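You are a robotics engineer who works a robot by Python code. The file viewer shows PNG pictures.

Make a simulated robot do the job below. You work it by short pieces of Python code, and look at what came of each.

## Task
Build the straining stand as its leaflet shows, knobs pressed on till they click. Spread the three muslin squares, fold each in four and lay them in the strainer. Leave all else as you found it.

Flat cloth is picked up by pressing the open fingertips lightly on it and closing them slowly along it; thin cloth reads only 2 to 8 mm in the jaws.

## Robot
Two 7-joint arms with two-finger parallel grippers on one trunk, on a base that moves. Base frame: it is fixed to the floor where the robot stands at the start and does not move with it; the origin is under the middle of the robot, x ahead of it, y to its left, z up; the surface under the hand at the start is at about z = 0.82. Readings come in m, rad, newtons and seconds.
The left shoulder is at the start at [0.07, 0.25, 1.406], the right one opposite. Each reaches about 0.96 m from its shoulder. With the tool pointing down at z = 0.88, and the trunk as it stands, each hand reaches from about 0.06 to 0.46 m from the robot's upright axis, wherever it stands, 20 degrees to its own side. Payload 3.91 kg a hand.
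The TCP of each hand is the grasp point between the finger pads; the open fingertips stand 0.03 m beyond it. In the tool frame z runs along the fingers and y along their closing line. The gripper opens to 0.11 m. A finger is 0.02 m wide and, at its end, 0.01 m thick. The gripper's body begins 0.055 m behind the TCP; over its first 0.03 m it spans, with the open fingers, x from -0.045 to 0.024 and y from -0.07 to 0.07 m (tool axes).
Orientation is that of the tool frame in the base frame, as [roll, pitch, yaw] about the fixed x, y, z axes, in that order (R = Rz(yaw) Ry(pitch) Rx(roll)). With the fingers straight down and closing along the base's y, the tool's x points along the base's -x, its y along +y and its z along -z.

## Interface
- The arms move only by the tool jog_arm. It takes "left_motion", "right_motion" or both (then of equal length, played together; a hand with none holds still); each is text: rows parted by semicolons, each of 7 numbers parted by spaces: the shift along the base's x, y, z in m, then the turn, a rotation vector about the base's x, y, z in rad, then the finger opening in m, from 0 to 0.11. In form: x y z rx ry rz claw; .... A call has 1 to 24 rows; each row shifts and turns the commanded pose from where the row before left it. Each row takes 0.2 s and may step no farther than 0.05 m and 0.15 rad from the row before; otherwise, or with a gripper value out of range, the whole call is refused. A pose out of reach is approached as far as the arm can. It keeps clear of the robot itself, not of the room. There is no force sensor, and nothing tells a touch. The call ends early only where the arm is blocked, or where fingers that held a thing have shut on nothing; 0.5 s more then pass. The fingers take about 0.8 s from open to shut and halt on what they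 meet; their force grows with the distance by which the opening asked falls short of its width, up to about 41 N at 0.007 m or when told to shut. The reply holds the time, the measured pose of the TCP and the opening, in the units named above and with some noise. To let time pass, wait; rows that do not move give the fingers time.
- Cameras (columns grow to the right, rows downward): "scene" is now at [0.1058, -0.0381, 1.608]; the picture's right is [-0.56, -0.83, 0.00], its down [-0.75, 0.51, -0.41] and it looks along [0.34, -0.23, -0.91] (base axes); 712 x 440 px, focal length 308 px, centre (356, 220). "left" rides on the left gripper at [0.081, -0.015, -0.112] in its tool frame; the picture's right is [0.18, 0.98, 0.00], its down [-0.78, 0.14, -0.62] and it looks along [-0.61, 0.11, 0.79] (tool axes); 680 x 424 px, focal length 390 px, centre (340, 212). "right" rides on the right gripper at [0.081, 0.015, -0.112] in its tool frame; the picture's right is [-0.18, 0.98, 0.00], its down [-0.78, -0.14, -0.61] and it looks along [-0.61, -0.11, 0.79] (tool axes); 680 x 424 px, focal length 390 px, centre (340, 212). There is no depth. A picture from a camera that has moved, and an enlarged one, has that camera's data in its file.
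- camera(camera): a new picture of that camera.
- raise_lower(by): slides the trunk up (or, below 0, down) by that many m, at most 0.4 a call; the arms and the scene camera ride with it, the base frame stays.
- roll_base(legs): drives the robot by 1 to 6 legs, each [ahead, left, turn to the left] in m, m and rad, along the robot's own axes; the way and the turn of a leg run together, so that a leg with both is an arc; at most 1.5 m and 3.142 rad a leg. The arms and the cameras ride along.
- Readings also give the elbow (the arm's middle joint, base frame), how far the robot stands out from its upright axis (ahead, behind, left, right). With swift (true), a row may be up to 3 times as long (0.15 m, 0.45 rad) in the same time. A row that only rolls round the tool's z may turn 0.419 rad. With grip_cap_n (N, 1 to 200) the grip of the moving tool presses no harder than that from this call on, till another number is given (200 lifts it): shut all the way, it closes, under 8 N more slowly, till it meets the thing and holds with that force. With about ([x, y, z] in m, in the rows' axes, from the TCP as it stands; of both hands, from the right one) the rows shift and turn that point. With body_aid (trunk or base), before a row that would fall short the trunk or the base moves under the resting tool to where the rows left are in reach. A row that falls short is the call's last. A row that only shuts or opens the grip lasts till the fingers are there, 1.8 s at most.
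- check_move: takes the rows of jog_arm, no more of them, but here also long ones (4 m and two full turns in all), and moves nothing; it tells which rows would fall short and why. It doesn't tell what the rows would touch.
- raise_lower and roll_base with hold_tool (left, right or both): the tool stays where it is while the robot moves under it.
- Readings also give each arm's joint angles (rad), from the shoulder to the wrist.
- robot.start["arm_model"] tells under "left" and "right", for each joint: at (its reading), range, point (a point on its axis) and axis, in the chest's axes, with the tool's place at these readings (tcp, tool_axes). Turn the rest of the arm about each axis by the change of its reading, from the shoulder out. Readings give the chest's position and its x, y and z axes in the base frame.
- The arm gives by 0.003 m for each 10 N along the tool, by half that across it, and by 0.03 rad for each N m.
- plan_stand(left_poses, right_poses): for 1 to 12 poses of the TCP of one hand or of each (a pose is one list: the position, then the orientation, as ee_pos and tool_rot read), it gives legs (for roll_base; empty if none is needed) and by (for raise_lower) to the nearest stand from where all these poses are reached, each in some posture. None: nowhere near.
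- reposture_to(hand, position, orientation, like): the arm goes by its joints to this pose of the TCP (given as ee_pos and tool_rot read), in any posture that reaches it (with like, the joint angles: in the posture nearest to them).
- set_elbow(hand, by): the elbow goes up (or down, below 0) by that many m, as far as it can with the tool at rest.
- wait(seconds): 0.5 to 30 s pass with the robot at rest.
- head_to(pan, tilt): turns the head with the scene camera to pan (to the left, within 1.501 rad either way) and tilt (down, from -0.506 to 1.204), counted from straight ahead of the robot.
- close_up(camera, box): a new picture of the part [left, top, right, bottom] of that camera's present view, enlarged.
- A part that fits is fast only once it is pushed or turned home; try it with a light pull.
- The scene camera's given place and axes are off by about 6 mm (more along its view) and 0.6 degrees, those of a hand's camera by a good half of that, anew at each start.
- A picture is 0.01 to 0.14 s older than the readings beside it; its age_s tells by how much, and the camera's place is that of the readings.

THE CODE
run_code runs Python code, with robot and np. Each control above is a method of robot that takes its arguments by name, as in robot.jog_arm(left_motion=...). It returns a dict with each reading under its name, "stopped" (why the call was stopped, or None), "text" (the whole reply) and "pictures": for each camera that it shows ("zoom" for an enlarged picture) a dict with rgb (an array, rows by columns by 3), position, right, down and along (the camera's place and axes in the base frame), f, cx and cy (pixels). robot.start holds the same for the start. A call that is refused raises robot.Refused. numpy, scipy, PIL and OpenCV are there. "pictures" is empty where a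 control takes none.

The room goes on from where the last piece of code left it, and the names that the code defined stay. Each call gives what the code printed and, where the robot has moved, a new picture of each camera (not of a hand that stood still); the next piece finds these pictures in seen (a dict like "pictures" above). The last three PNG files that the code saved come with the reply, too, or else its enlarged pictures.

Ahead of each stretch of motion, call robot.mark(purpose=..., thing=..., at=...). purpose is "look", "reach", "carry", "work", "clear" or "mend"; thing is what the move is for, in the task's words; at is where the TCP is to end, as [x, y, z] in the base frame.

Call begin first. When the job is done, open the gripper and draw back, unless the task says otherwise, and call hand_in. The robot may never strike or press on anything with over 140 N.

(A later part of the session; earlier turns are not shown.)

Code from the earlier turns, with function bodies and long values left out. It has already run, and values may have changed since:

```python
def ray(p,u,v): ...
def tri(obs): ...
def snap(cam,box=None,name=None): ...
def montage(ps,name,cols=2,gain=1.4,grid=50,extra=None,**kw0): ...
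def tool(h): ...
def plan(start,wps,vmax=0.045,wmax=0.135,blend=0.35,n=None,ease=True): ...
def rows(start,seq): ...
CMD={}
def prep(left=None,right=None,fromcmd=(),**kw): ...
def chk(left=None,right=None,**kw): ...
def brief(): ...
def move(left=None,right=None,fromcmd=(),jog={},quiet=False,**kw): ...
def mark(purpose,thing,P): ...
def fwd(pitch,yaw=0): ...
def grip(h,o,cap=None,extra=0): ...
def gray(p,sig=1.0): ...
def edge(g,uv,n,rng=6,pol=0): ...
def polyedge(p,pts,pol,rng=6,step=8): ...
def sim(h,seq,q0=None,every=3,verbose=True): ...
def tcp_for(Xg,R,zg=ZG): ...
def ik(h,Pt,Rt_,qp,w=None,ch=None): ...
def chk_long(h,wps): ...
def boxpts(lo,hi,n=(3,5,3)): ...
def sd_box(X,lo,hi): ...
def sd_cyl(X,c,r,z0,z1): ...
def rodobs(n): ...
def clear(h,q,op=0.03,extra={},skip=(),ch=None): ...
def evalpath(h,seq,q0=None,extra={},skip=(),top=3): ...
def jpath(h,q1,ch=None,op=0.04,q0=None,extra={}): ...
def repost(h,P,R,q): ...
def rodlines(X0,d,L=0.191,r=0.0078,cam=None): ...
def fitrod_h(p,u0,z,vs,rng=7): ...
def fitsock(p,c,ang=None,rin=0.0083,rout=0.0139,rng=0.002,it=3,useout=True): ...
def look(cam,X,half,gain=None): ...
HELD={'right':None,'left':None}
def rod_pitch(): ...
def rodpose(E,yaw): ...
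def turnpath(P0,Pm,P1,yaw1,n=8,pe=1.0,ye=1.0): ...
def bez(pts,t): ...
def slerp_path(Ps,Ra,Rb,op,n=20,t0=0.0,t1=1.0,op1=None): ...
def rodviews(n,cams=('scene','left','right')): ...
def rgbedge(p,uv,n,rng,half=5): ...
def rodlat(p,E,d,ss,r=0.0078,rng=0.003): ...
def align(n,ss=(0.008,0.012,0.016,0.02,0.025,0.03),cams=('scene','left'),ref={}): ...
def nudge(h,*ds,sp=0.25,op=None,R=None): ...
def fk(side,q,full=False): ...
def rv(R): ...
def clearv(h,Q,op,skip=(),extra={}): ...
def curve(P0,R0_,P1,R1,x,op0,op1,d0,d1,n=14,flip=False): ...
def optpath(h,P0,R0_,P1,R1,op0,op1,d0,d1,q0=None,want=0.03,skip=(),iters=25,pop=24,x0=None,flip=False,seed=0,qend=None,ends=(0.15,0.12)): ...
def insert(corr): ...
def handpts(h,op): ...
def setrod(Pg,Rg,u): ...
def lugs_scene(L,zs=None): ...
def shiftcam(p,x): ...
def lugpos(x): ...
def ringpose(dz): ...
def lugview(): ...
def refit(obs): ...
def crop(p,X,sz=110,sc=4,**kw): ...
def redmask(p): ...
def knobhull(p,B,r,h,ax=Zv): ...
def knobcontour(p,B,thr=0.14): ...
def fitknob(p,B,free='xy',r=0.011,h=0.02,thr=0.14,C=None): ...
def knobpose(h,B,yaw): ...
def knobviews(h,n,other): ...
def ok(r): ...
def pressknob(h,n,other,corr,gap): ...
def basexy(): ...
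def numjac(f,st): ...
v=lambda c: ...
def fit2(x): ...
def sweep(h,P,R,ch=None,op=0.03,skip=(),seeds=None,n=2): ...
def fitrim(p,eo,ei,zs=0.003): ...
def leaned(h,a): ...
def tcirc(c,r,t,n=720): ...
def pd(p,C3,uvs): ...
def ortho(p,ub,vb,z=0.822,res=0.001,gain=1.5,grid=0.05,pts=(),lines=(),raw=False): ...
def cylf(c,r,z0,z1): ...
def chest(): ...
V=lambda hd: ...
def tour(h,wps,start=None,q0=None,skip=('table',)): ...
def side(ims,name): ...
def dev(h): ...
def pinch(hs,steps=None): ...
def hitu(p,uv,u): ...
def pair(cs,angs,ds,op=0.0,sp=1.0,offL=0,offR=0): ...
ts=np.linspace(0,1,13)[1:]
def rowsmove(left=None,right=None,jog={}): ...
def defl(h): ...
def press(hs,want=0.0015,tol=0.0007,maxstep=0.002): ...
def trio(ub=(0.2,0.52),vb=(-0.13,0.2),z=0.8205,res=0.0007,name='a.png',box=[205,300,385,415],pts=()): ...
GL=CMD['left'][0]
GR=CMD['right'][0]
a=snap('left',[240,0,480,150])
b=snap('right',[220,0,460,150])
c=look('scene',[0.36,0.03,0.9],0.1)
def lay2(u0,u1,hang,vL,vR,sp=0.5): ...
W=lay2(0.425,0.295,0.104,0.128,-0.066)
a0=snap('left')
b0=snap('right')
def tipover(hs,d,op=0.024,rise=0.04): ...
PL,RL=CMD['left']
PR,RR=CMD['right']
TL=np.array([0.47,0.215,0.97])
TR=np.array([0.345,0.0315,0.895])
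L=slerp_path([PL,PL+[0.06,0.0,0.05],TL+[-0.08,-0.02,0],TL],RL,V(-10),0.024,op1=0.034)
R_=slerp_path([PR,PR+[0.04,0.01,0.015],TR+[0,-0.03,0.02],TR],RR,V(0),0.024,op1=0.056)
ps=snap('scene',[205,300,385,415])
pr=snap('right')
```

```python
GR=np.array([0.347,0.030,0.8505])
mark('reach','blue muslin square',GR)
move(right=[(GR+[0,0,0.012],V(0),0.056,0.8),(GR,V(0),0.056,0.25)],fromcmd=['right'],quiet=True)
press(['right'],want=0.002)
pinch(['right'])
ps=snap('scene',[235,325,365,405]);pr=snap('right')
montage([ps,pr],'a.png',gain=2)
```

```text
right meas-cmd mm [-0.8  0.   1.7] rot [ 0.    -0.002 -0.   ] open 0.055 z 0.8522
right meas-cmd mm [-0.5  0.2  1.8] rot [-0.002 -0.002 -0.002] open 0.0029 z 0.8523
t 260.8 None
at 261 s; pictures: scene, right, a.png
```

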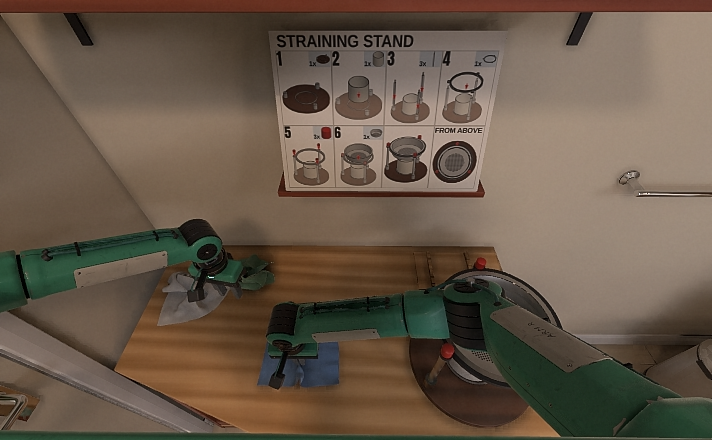

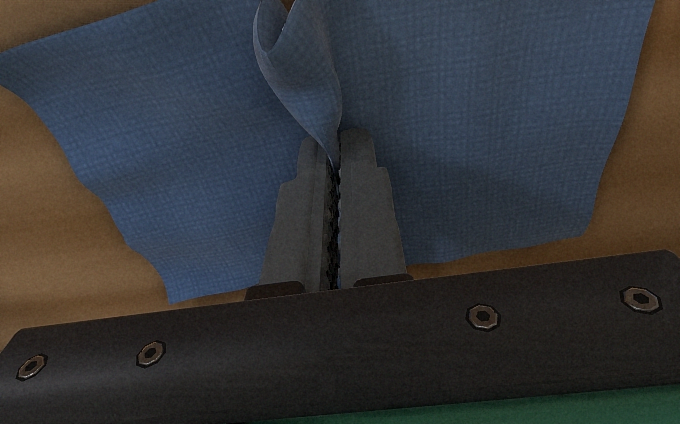

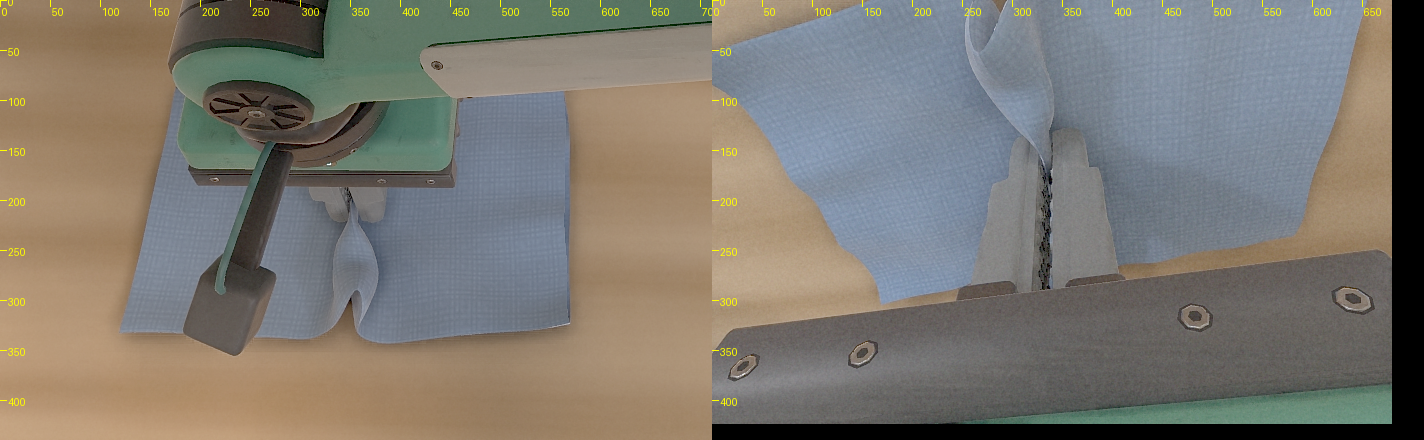

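```python
GR=CMD['right'][0];TR=np.array([0.36,0.02,0.995])
mark('work','blue muslin square',TR)
move(right=[(GR+[0,0,0.015],V(0),0,0.4),(GR+[0,0,0.10],V(0),0,0.6),(TR,V(0),0,0.6)],fromcmd=['right'],quiet=True)
dev('right')
ps=look('scene',[0.36,0.02,0.91],0.08);pr=snap('right',[200,0,480,175])
montage([ps,pr],'a.png',gain=2)
```

```text
right meas-cmd mm [ 0.1 -0.  -0.6] rot [-0.002 -0.002 -0.002] open 0.0029 z 0.9944
at 265 s; pictures: scene, right, a.png
```

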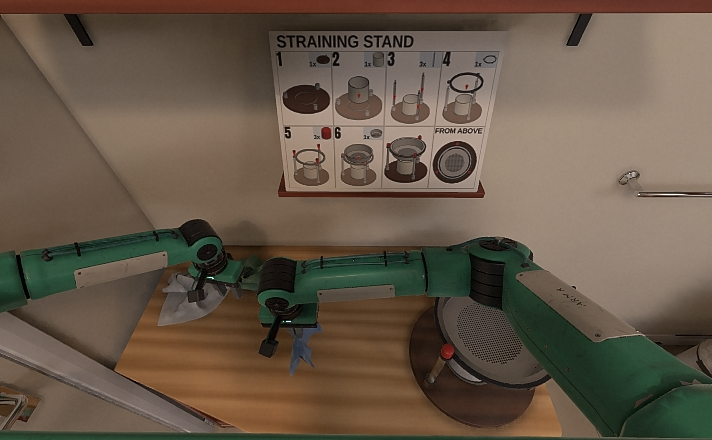

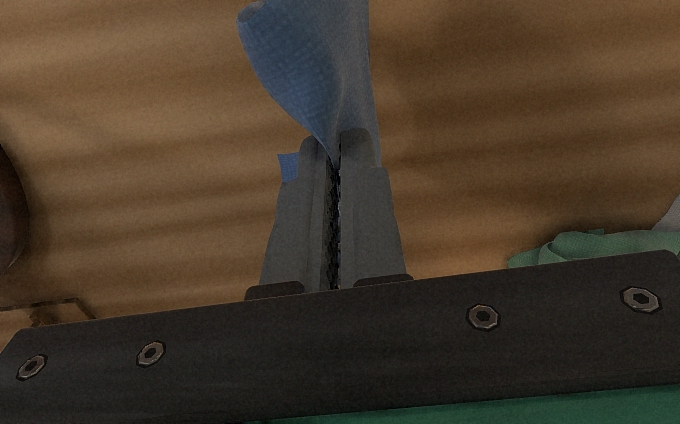

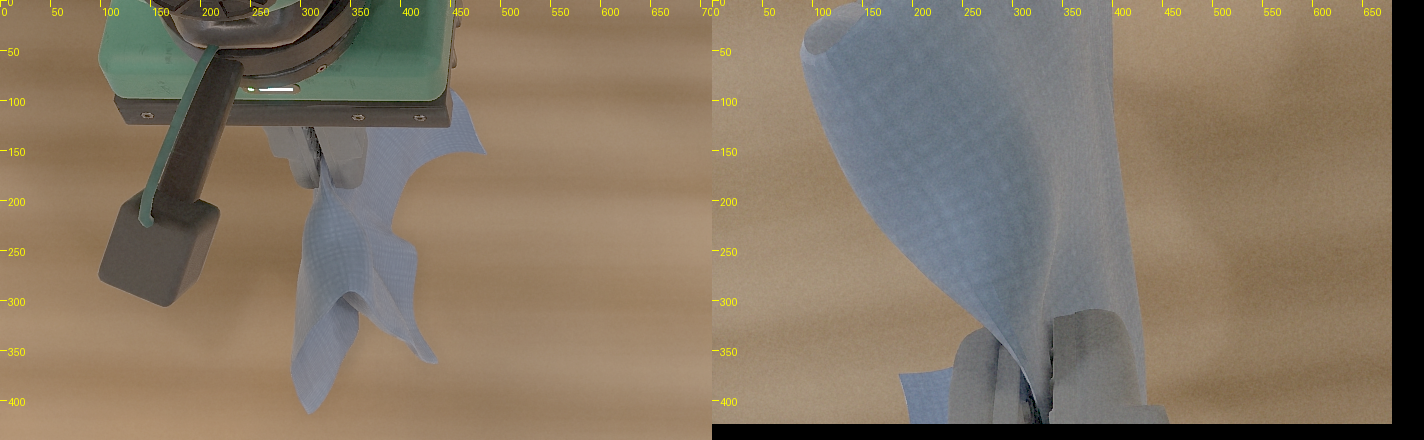

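```python
P0=CMD['right'][0];SC=np.array([0.3635,-0.405,0])
A1=SC+[0,-0.015,1.225];A2=SC+[0,-0.05,1.145]
w=[(bez([P0,P0+[0,-0.03,0.2],np.array([0.3635,-0.12,1.245]),np.array([0.3635,-0.33,1.245]),A1],t),V(0),0,0.8) for t in np.linspace(0,1,17)[1:]]
w+=[(bez([A1,A1+[0,-0.025,-0.015],A2],t),V(0),0,0.5) for t in (0.33,0.66,1)]
HELD['right']=boxpts([-0.065,-0.035,0.03],[0.065,0.035,0.145],(3,3,3))
evalpath('right',plan((*CMD['right'],0),w),top=5,skip=('strainer','table'));HELD['right']=None
r=chk(right=w)
if ok(r):
    mark('carry','blue muslin square',A2)
    move(right=w,fromcmd=['right'],quiet=True);dev('right')
    ps=look('scene',[0.3635,-0.43,1.04],0.13);pr=snap('right')
    montage([ps,pr],'a.png',gain=2)
```

```text
rows 21 err 0.000 jmargin [1.66 0.42 0.93 0.21 1.36 0.23 1.3 ] qend [ 1.07  1.28 -1.29  2.24  1.33 -1.49  0.95] elb [ 0.13 -0.74  1.37] [(('held', 'ring'), 0.011), (('held', 'r3'), 0.021), (('held', 'r2'), 0.028), (('held', 'jar'), 0.053), (('held', 'r1'), 0.059)]
21 rows: every row is in reach
right meas-cmd mm [ 0.6 -0.6  0. ] rot [-0.001 -0.003 -0.001] open 0.0029 z 1.145
at 271 s; pictures: scene, right, a.png
```

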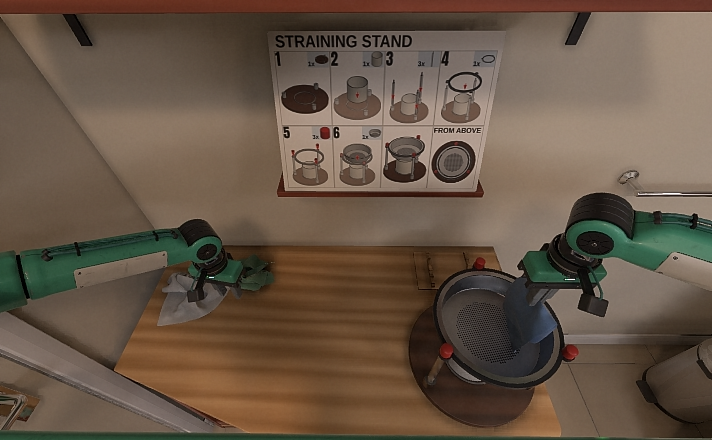

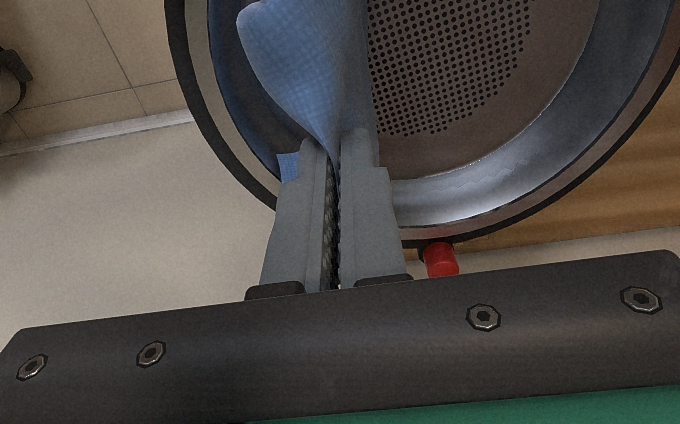

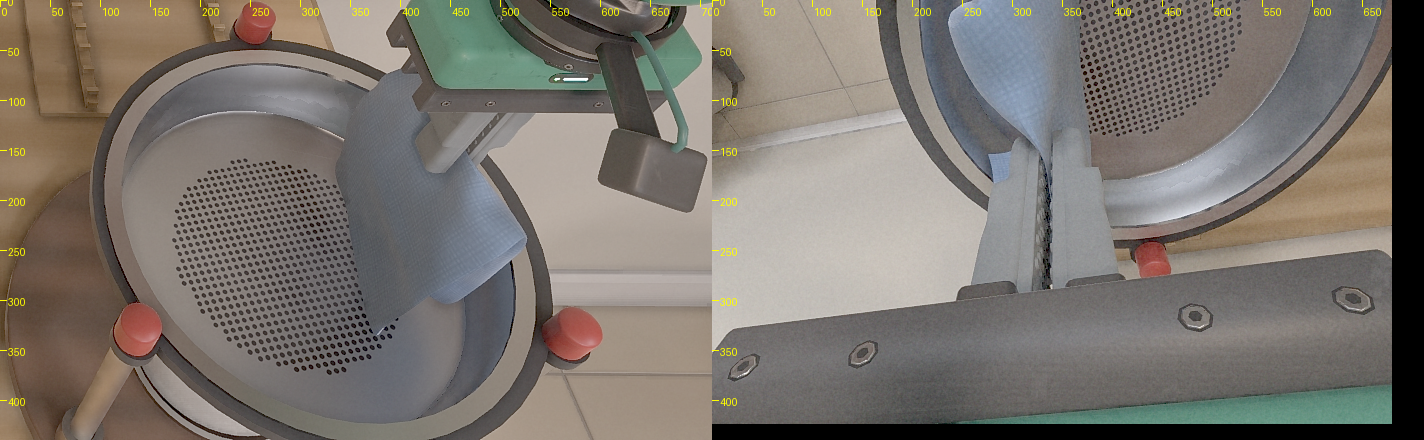

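```python
A=SC+[0,-0.055,1.132];B=SC+[0,0.052,1.030]
w=[(A,V(0),0,0.4)]+[(bez([A,A+[0,0.028,-0.036],B+[0,-0.045,0.018],B],t),V(0),0,0.45) for t in ts]
evalpath('right',plan((*CMD['right'],0),w),top=5,skip=('strainer','table'))
mark('carry','blue muslin square',B)
move(right=w,fromcmd=['right'],quiet=True);dev('right')
ps=look('scene',[0.3635,-0.405,1.02],0.13);pr=snap('right')
montage([ps,pr],'a.png',gain=2)
```

```text
rows 10 err 0.000 jmargin [1.83 1.29 1.05 0.28 1.53 0.55 1.79] qend [ 0.99  0.96 -1.51  2.14  1.07 -1.4   1.21] elb [ 0.22 -0.69  1.29] [(('body', 'r2'), 0.04), (('body', 'ring'), 0.047), (('fing', 'ring'), 0.048), (('fing', 'jar'), 0.053), (('fing', 'r2'), 0.065)]
right meas-cmd mm [-0.2  0.5  0.1] rot [-0.001 -0.002 -0.002] open 0.0029 z 1.0301
at 273 s; pictures: scene, right, a.png
```

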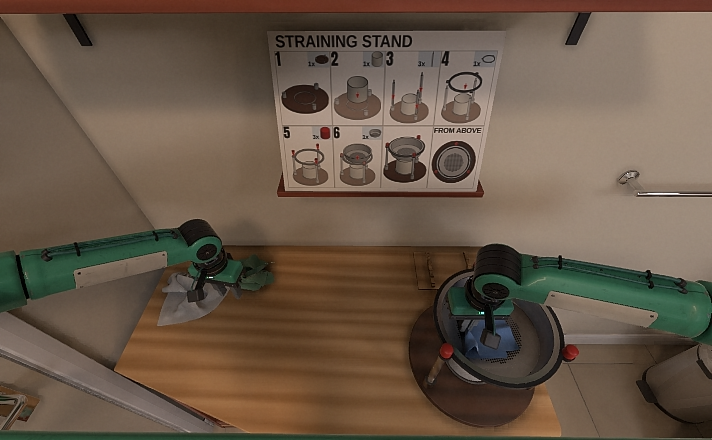

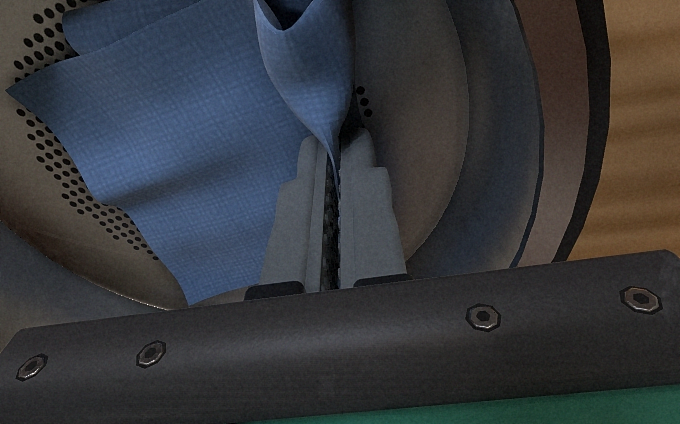

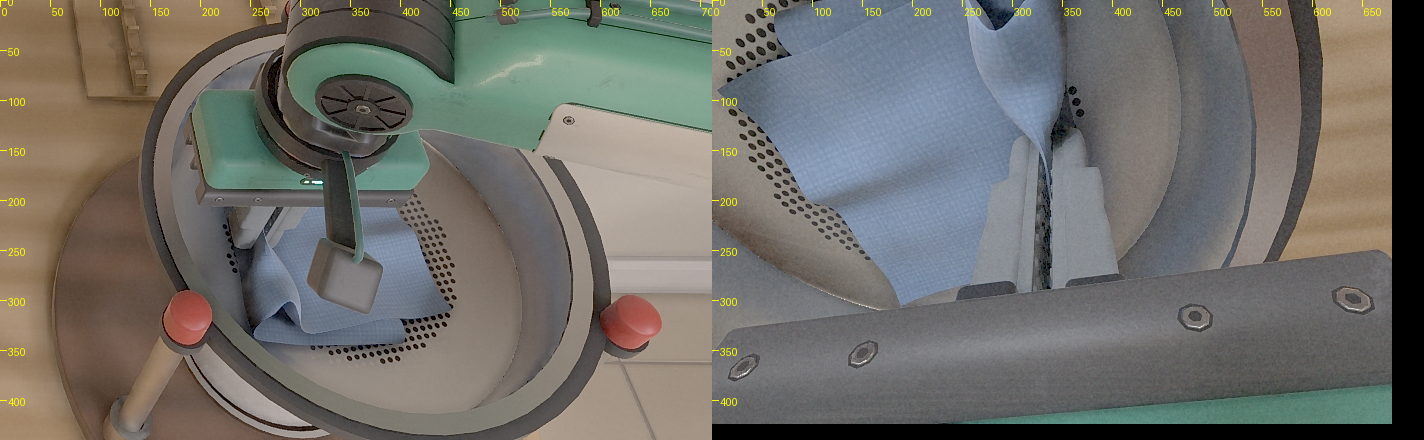

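```python
ps=snap('scene',[455,310,545,366]);pr=snap('right');pz=snap('right',[0,0,200,125])
side([ortho(q,(0.27,0.46),(-0.50,-0.31),z=0.990,res=0.0003,grid=0.02,gain=2.2) for q in (ps,pr)],'a.png')
montage([ps,pz],'b.png',gain=2.2)
```

```text
at 273 s; pictures: a.png, b.png
```

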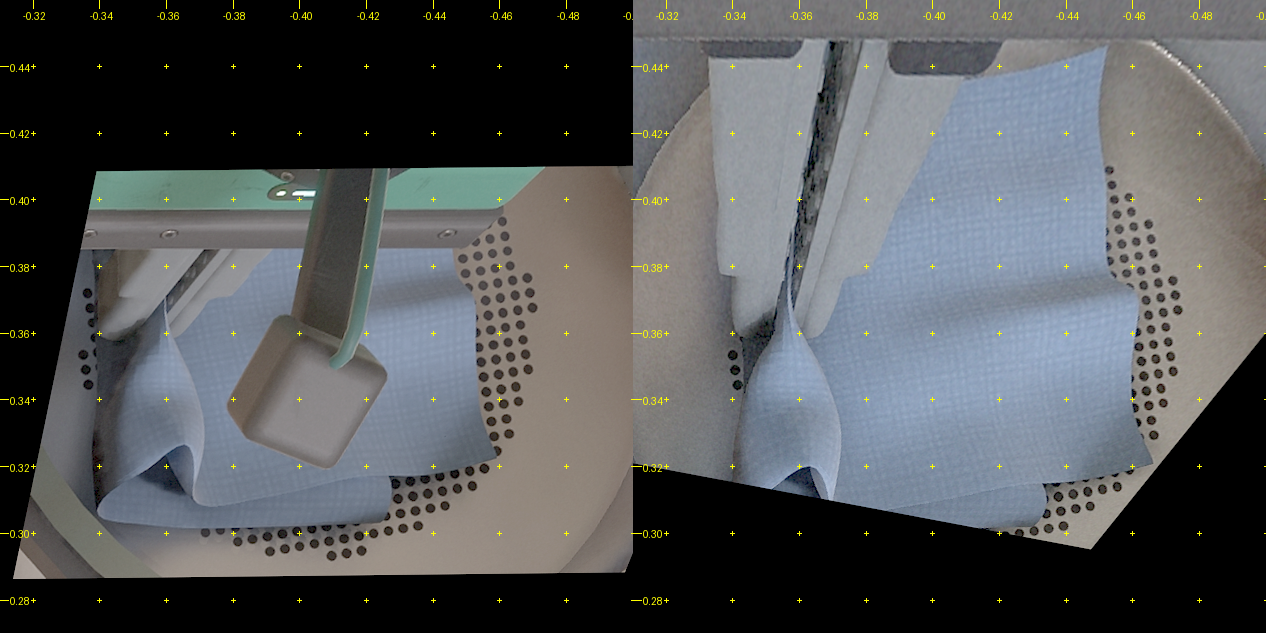

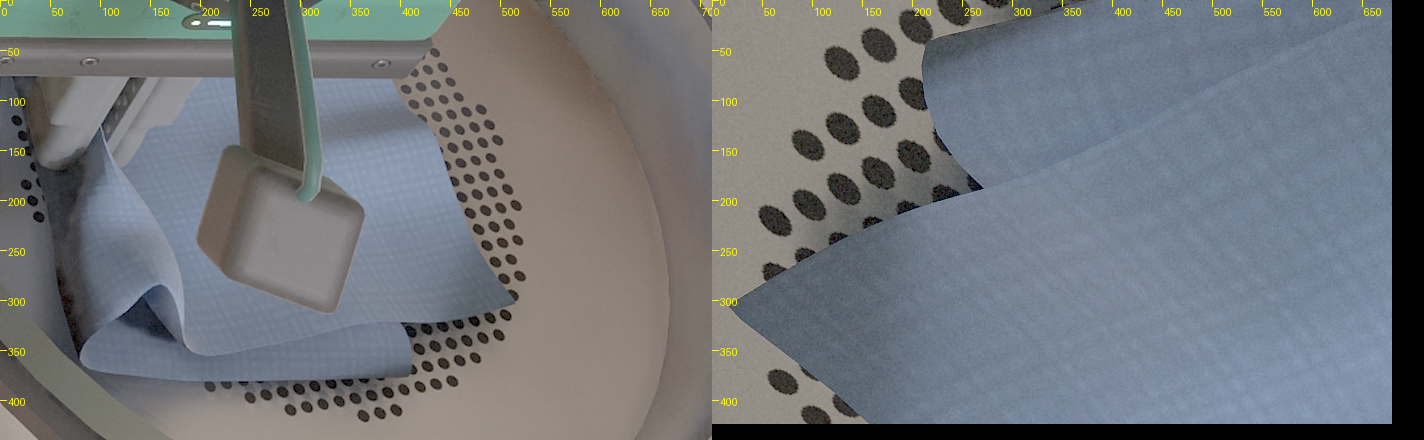

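```python
B=CMD['right'][0];A=SC+[0,-0.082,1.132]
w=[(bez([B,B+[0,-0.03,0.04],SC+[0,-0.03,1.145],A],t),V(0),0,0.5) for t in ts]
evalpath('right',plan((*CMD['right'],0),w),top=3,skip=('strainer','table'))
mark('mend','blue muslin square',A)
move(right=w,fromcmd=['right'],quiet=True);dev('right')
ps=look('scene',[0.3635,-0.45,1.03],0.10);pr=snap('right')
montage([ps,pr],'a.png',gain=2)
```

```text
rows 9 err 0.000 jmargin [1.86 1.22 1.09 0.28 1.53 0.55 1.81] qend [ 1.1   1.34 -1.37  2.21  1.33 -1.43  0.87] elb [ 0.11 -0.75  1.38] [(('body', 'r2'), 0.048), (('fing', 'ring'), 0.055), (('body', 'ring'), 0.058)]
right meas-cmd mm [-0.1 -0.5 -0.3] rot [-0.001 -0.003 -0.001] open 0.0029 z 1.1317
at 277 s; pictures: scene, right, a.png
```

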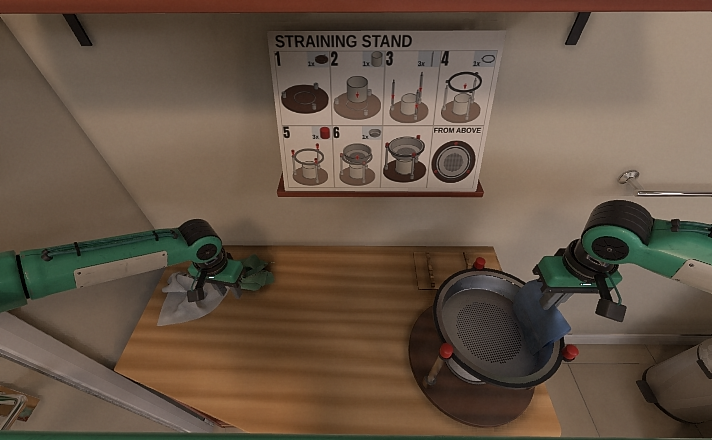

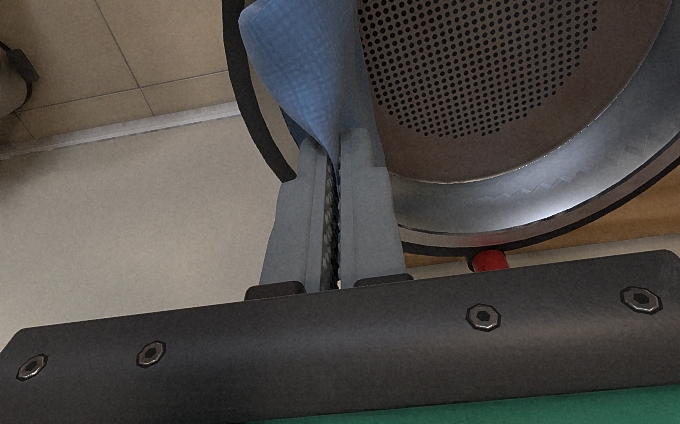

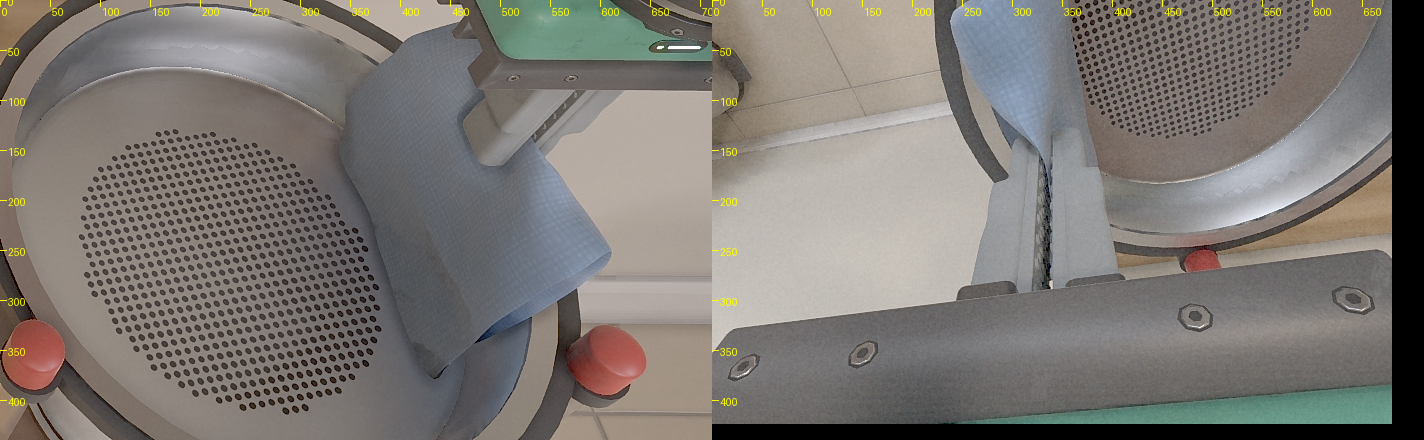

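```python
A=CMD['right'][0];B=SC+[0,0.05,1.030]
w=[(bez([A,A+[0,0.022,-0.045],B+[0,-0.075,0.008],B],t),V(0),0,0.45) for t in ts]
mark('carry','blue muslin square',B)
move(right=w,fromcmd=['right'],quiet=True);dev('right')
def sview(name='a.png',z=0.990):
    ps=snap('scene',[432,280,566,392]);pr=snap('right')
    side([ortho(q,(0.26,0.47),(-0.51,-0.30),z=z,res=0.00033,grid=0.02,gain=2.2) for q in (ps,pr)],name);return ps,pr
ps,pr=sview()
```

```text
right meas-cmd mm [ 0.1  0.3 -0.2] rot [-0.001 -0.002 -0.002] open 0.0029 z 1.0298
at 279 s; pictures: scene, right, a.png
```

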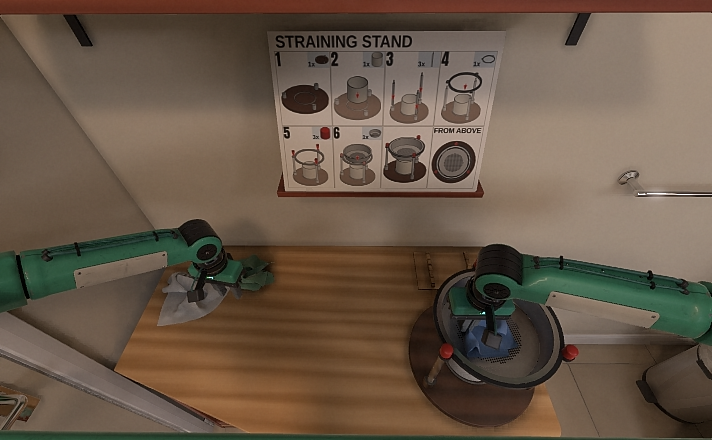

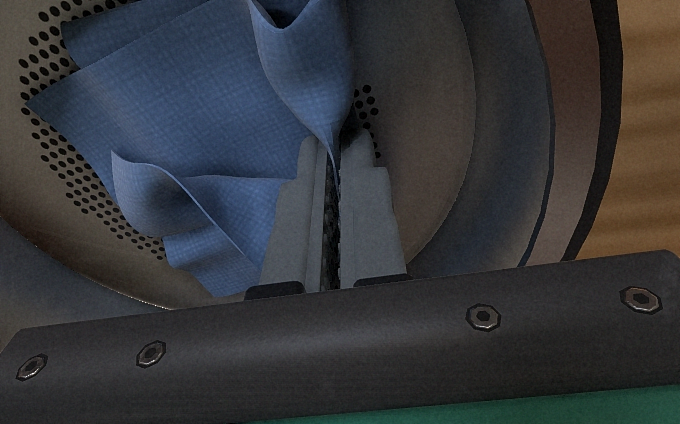

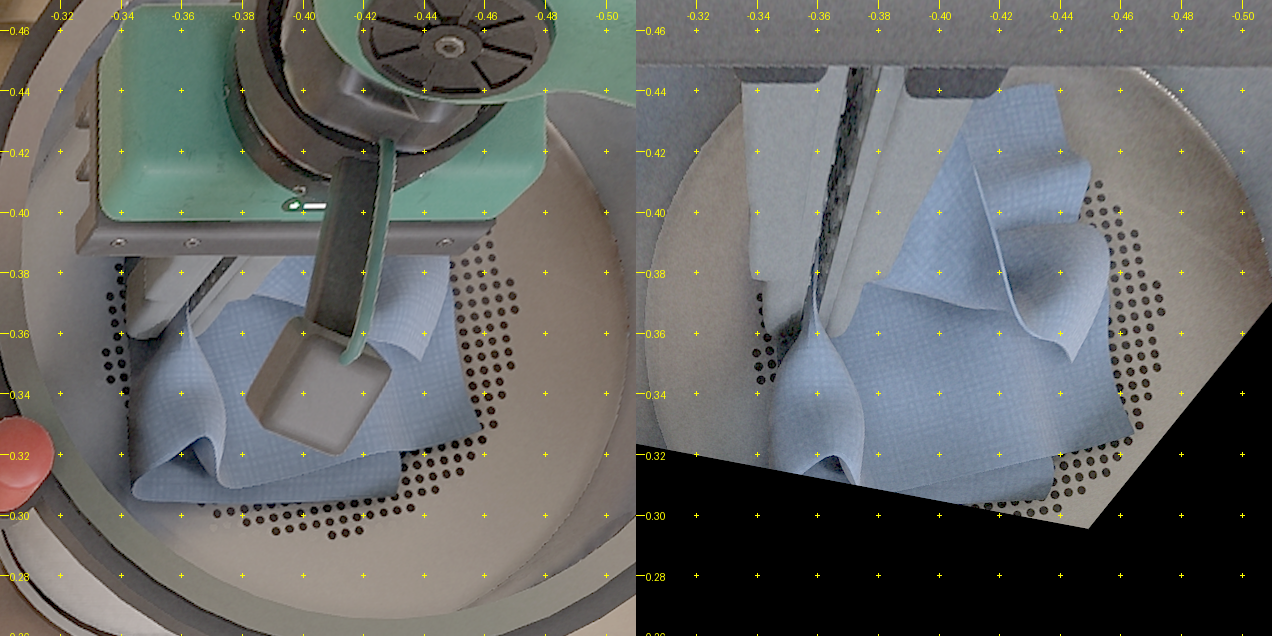

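```python
B=CMD['right'][0];A=SC+[0,-0.04,1.15]
w=[(bez([B,B+[0,-0.03,0.04],A+[0,0.02,-0.02],A],t),V(0),0,0.6) for t in ts]
mark('mend','blue muslin square',A)
move(right=w,fromcmd=['right'],quiet=True);dev('right')
ps=look('scene',[0.3635,-0.44,1.05],0.10);pr=snap('right')
pl=snap('left')
montage([ps,pr],'a.png',gain=2)
```

```text
right meas-cmd mm [ 1.  -0.2  0.1] rot [-0.001 -0.003 -0.001] open 0.0029 z 1.1501
at 283 s; pictures: scene, right, a.png
```

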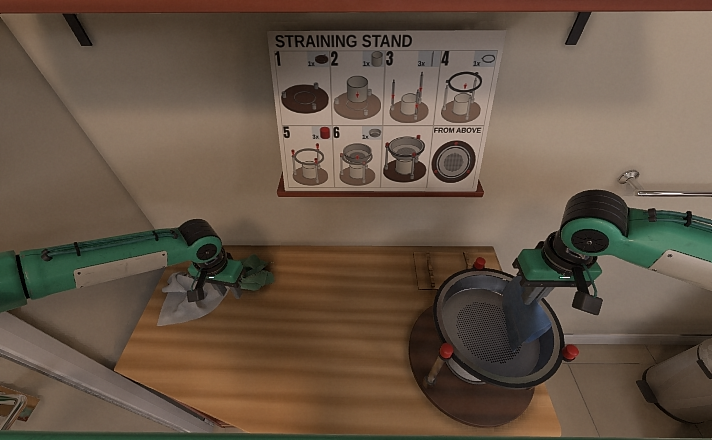

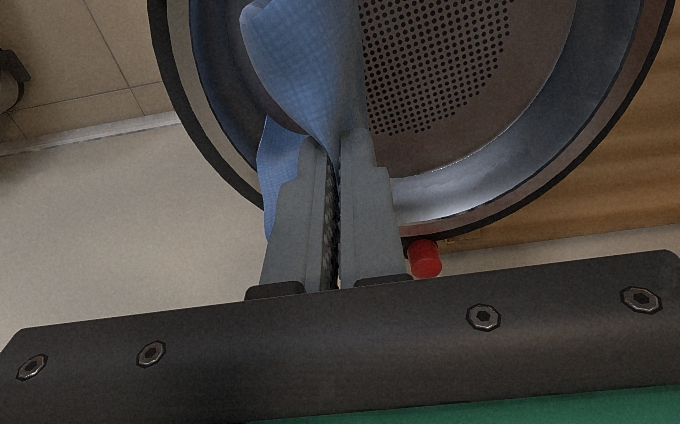

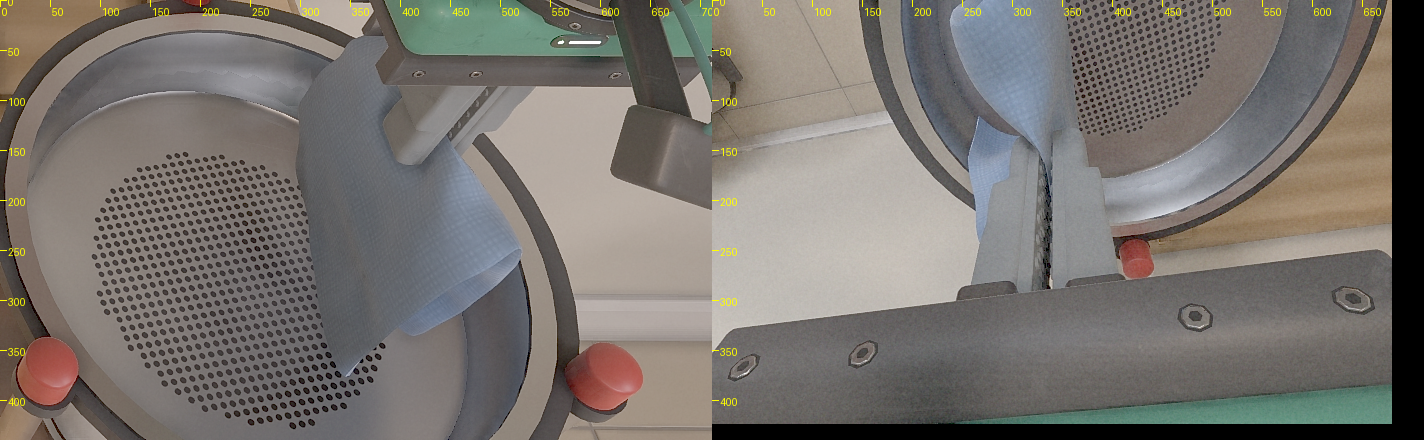

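```python
a=snap('right',[200,80,400,270]);b=snap('right',[200,0,400,125])
montage([a,b],'a.png',gain=2.2)
o=a['position']
for uv in [(268,116),(257,150),(264,210),(266,238)]:
    d=ray(pr,*uv);print(uv,[(o+d*(z-o[2])/d[2]).round(3) for z in (1.03,1.06,1.09)])
print(tool('right')[0])
```

```text
(268, 116) [array([ 0.381, -0.491,  1.03 ]), array([ 0.369, -0.483,  1.06 ]), array([ 0.357, -0.475,  1.09 ])]
(257, 150) [array([ 0.402, -0.505,  1.03 ]), array([ 0.387, -0.495,  1.06 ]), array([ 0.372, -0.485,  1.09 ])]
(264, 210) [array([ 0.448, -0.515,  1.03 ]), array([ 0.427, -0.503,  1.06 ]), array([ 0.405, -0.492,  1.09 ])]
(266, 238) [array([ 0.474, -0.521,  1.03 ]), array([ 0.449, -0.509,  1.06 ]), array([ 0.424, -0.497,  1.09 ])]
[ 0.3643 -0.445   1.15  ]
at 283 s; pictures: a.png
```

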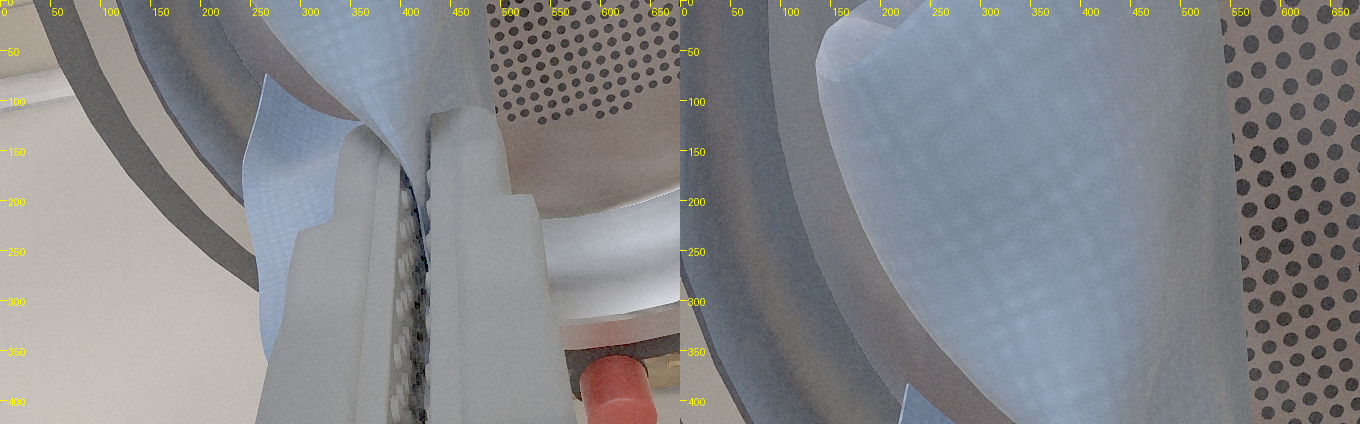

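```python
A=SC+[0.022,-0.042,1.135];A2=SC+[0.014,-0.04,1.116];A3=SC+[-0.012,-0.028,1.100];B=SC+[-0.006,0.052,1.030]
w=[(A,V(0),0,0.5),(A2,V(0),0,0.35),(A3,V(0),0,0.35)]+[(bez([A3,A3+[-0.003,0.02,-0.025],B+[0,-0.04,0.014],B],t),V(0),0,0.45) for t in ts]
mark('mend','blue muslin square',B)
move(right=w,fromcmd=['right'],quiet=True);dev('right')
ps,pr=sview()
```

```text
right meas-cmd mm [-0.2  0.4  0.6] rot [-0.002 -0.002 -0.002] open 0.0029 z 1.0306
at 286 s; pictures: scene, right, a.png
```

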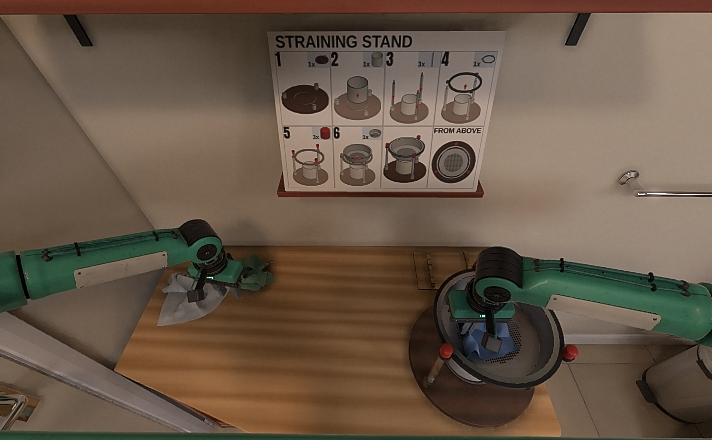

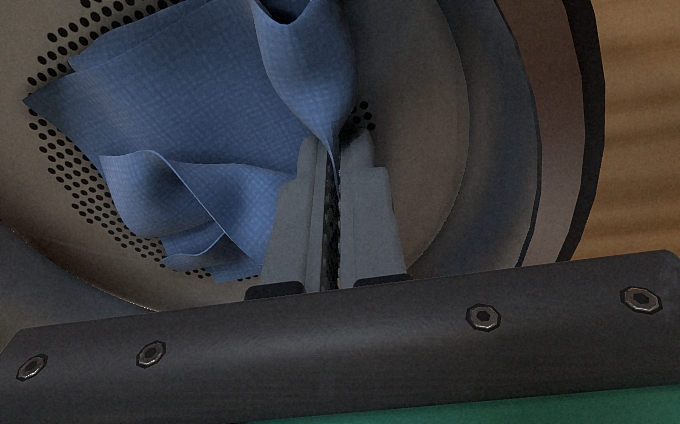

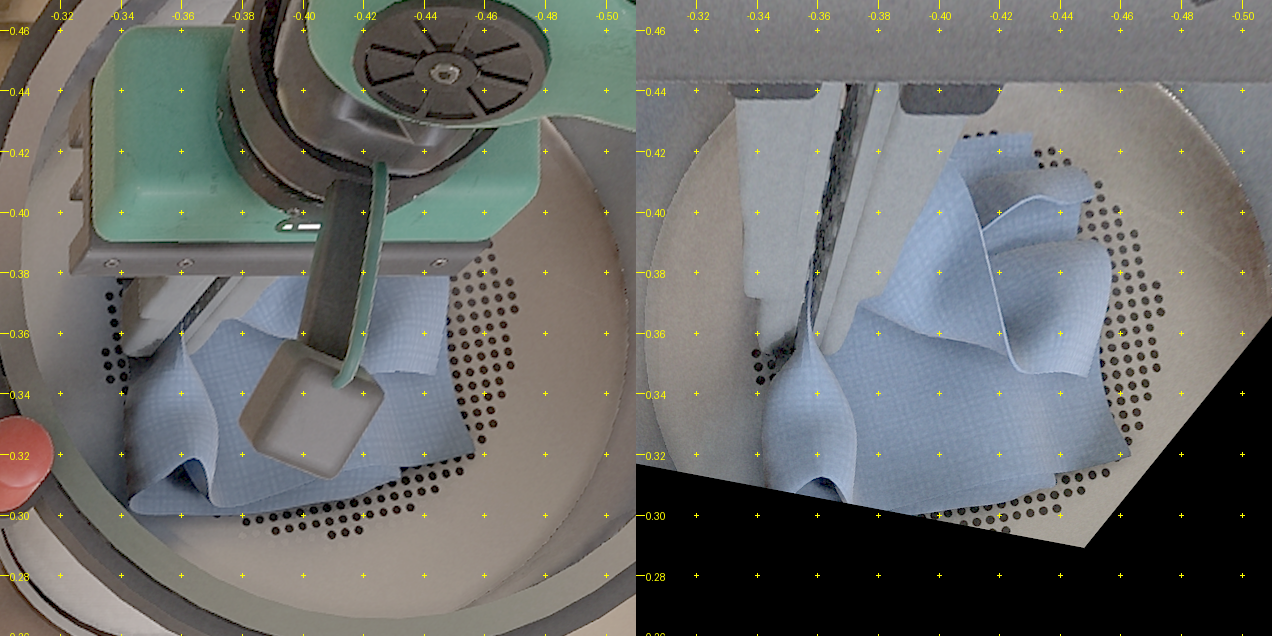

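```python
P,R=CMD['right']
mark('mend','blue muslin square',P+[0,-0.04,0.065])
rowsmove(right=[(P,R,0.014),(P,R,0.024),(P+[0,0,0.012],R,0.026),(P+[0,-0.005,0.04],R,0.028),(P+[-0.005,-0.03,0.06],R,0.032),(P+[-0.008,-0.05,0.066],R,0.036)])
ps,pr=sview()
ps2=snap('scene',[455,300,545,366]);pr2=look('right',[0.38,-0.40,1.0],0.055)
montage([ps2,pr2],'b.png',gain=2.2)
```

```text
t 288.0
at 288 s; pictures: scene, right, a.png, b.png
```

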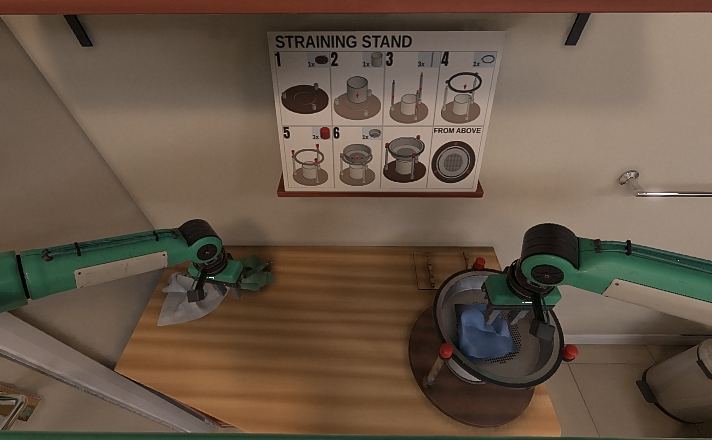

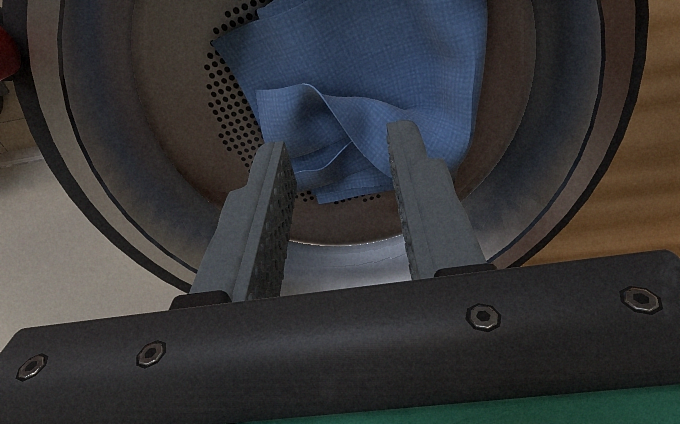

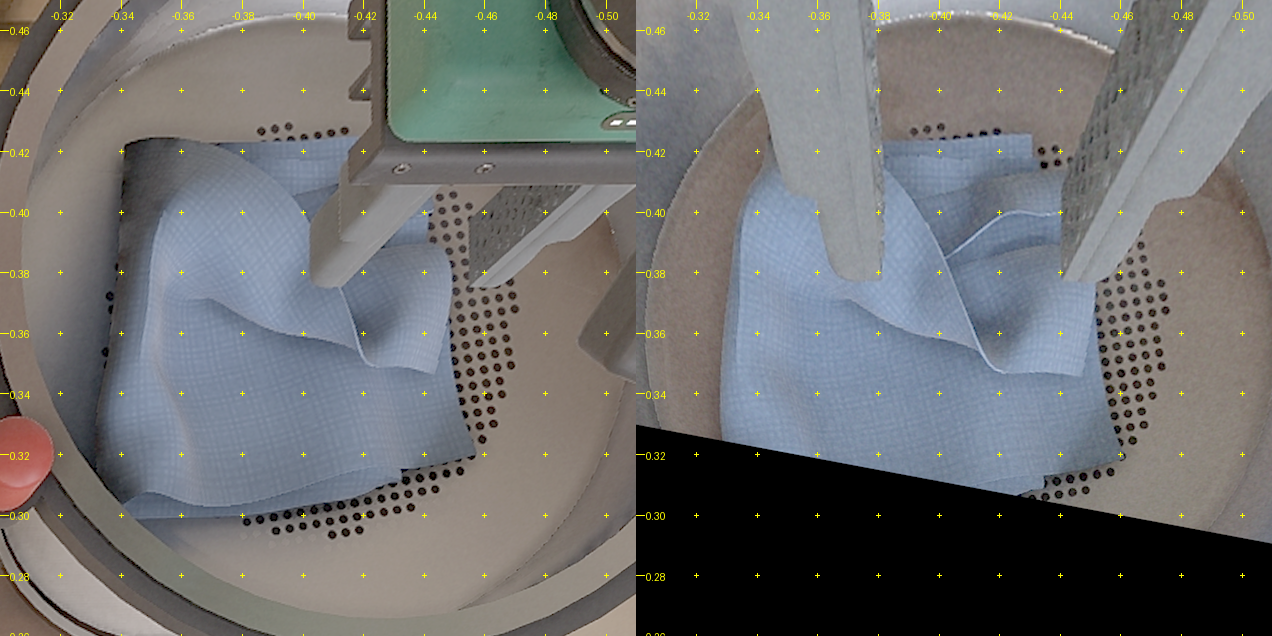

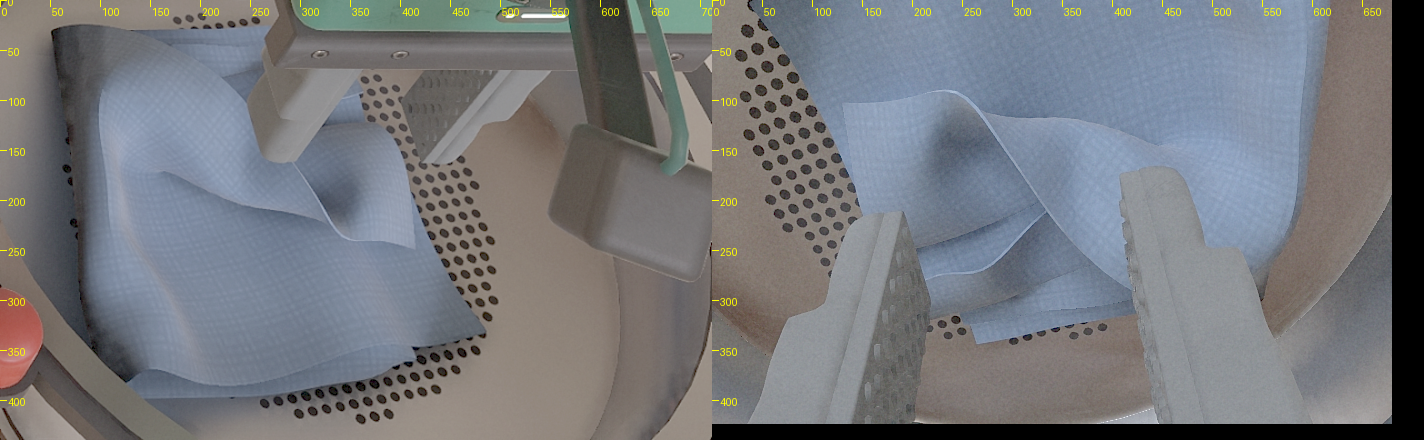

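```python
print('tip',tri([(ps2,(414,248)),(pr2,(131,103))]))
print('raised',tri([(ps2,(335,235)),(pr2,(240,91))]))
print('near corner',tri([(ps2,(486,333)),(pr,(213,41))]))
print('hinge start',tri([(ps2,(160,171)),(pr2,(450,150))]))
print('low near',tri([(ps2,(416,361)),(pr,(258,18))]))
```

```text
tip (array([ 0.3523, -0.4514,  0.9734]), [array([2.1, 3.9]), array([2.9, 4.2])])
raised (array([ 0.3496, -0.4194,  0.9888]), [array([1.8, 5. ]), array([2.7, 6. ])])
near corner (array([ 0.3199, -0.4596,  0.9871]), [array([5. , 3.4]), array([3.2, 1.7])])
hinge start (array([ 0.3745, -0.3689,  0.9851]), [array([-0.3, -1.6]), array([-0.1, -2. ])])
low near (array([ 0.3144, -0.437 ,  0.9799]), [array([0.7, 0.8]), array([0.6, 0.4])])
at 288 s; pictures: none, as the robot has not moved
```

```python
S0_=np.array([0.322,-0.427,1.030]);S1_=np.array([0.425,-0.435,1.031])
w=[(S0_+[0.004,0.003,0.03],V(0),0.006,0.7),(S0_,V(0),0.003,0.35),(np.array([0.37,-0.428,1.030]),V(0),0.003,0.3),(S1_,V(0),0.003,0.3),(S1_+[0.012,0,0.012],V(0),0.003,0.4),(S1_+[0.005,-0.01,0.06],V(0),0.003,0.7)]
evalpath('right',plan((*CMD['right'],0.03),w),top=3,skip=('strainer','table'))
mark('mend','blue muslin square',S1_)
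move(right=w[:2],fromcmd=['right'],quiet=True);dev('right')
a0=snap('right')
if defl('right')<0.0012:
    move(right=w[2:],fromcmd=['right'],quiet=True);dev('right')
ps,pr=sview()
ps2=snap('scene',[455,300,545,366]);montage([ps2,a0],'b.png',gain=2.2)
```

```text
rows 15 err 0.000 jmargin [1.89 1.36 1.09 0.25 1.59 0.57 1.89] qend [ 1.08  1.11 -1.38  2.01  1.27 -1.43  0.9 ] elb [ 0.19 -0.72  1.34] [(('fing', 'ring'), 0.019), (('body', 'r1'), 0.033), (('body', 'r3'), 0.037)]
right meas-cmd mm [0.6 0.1 0.4] rot [-0.    -0.003 -0.001] open 0.0019 z 1.0304
right meas-cmd mm [ 0.6 -0.1  0.5] rot [-0.    -0.003 -0.001] open 0.0019 z 1.0915
at 293 s; pictures: scene, right, a.png, b.png
```

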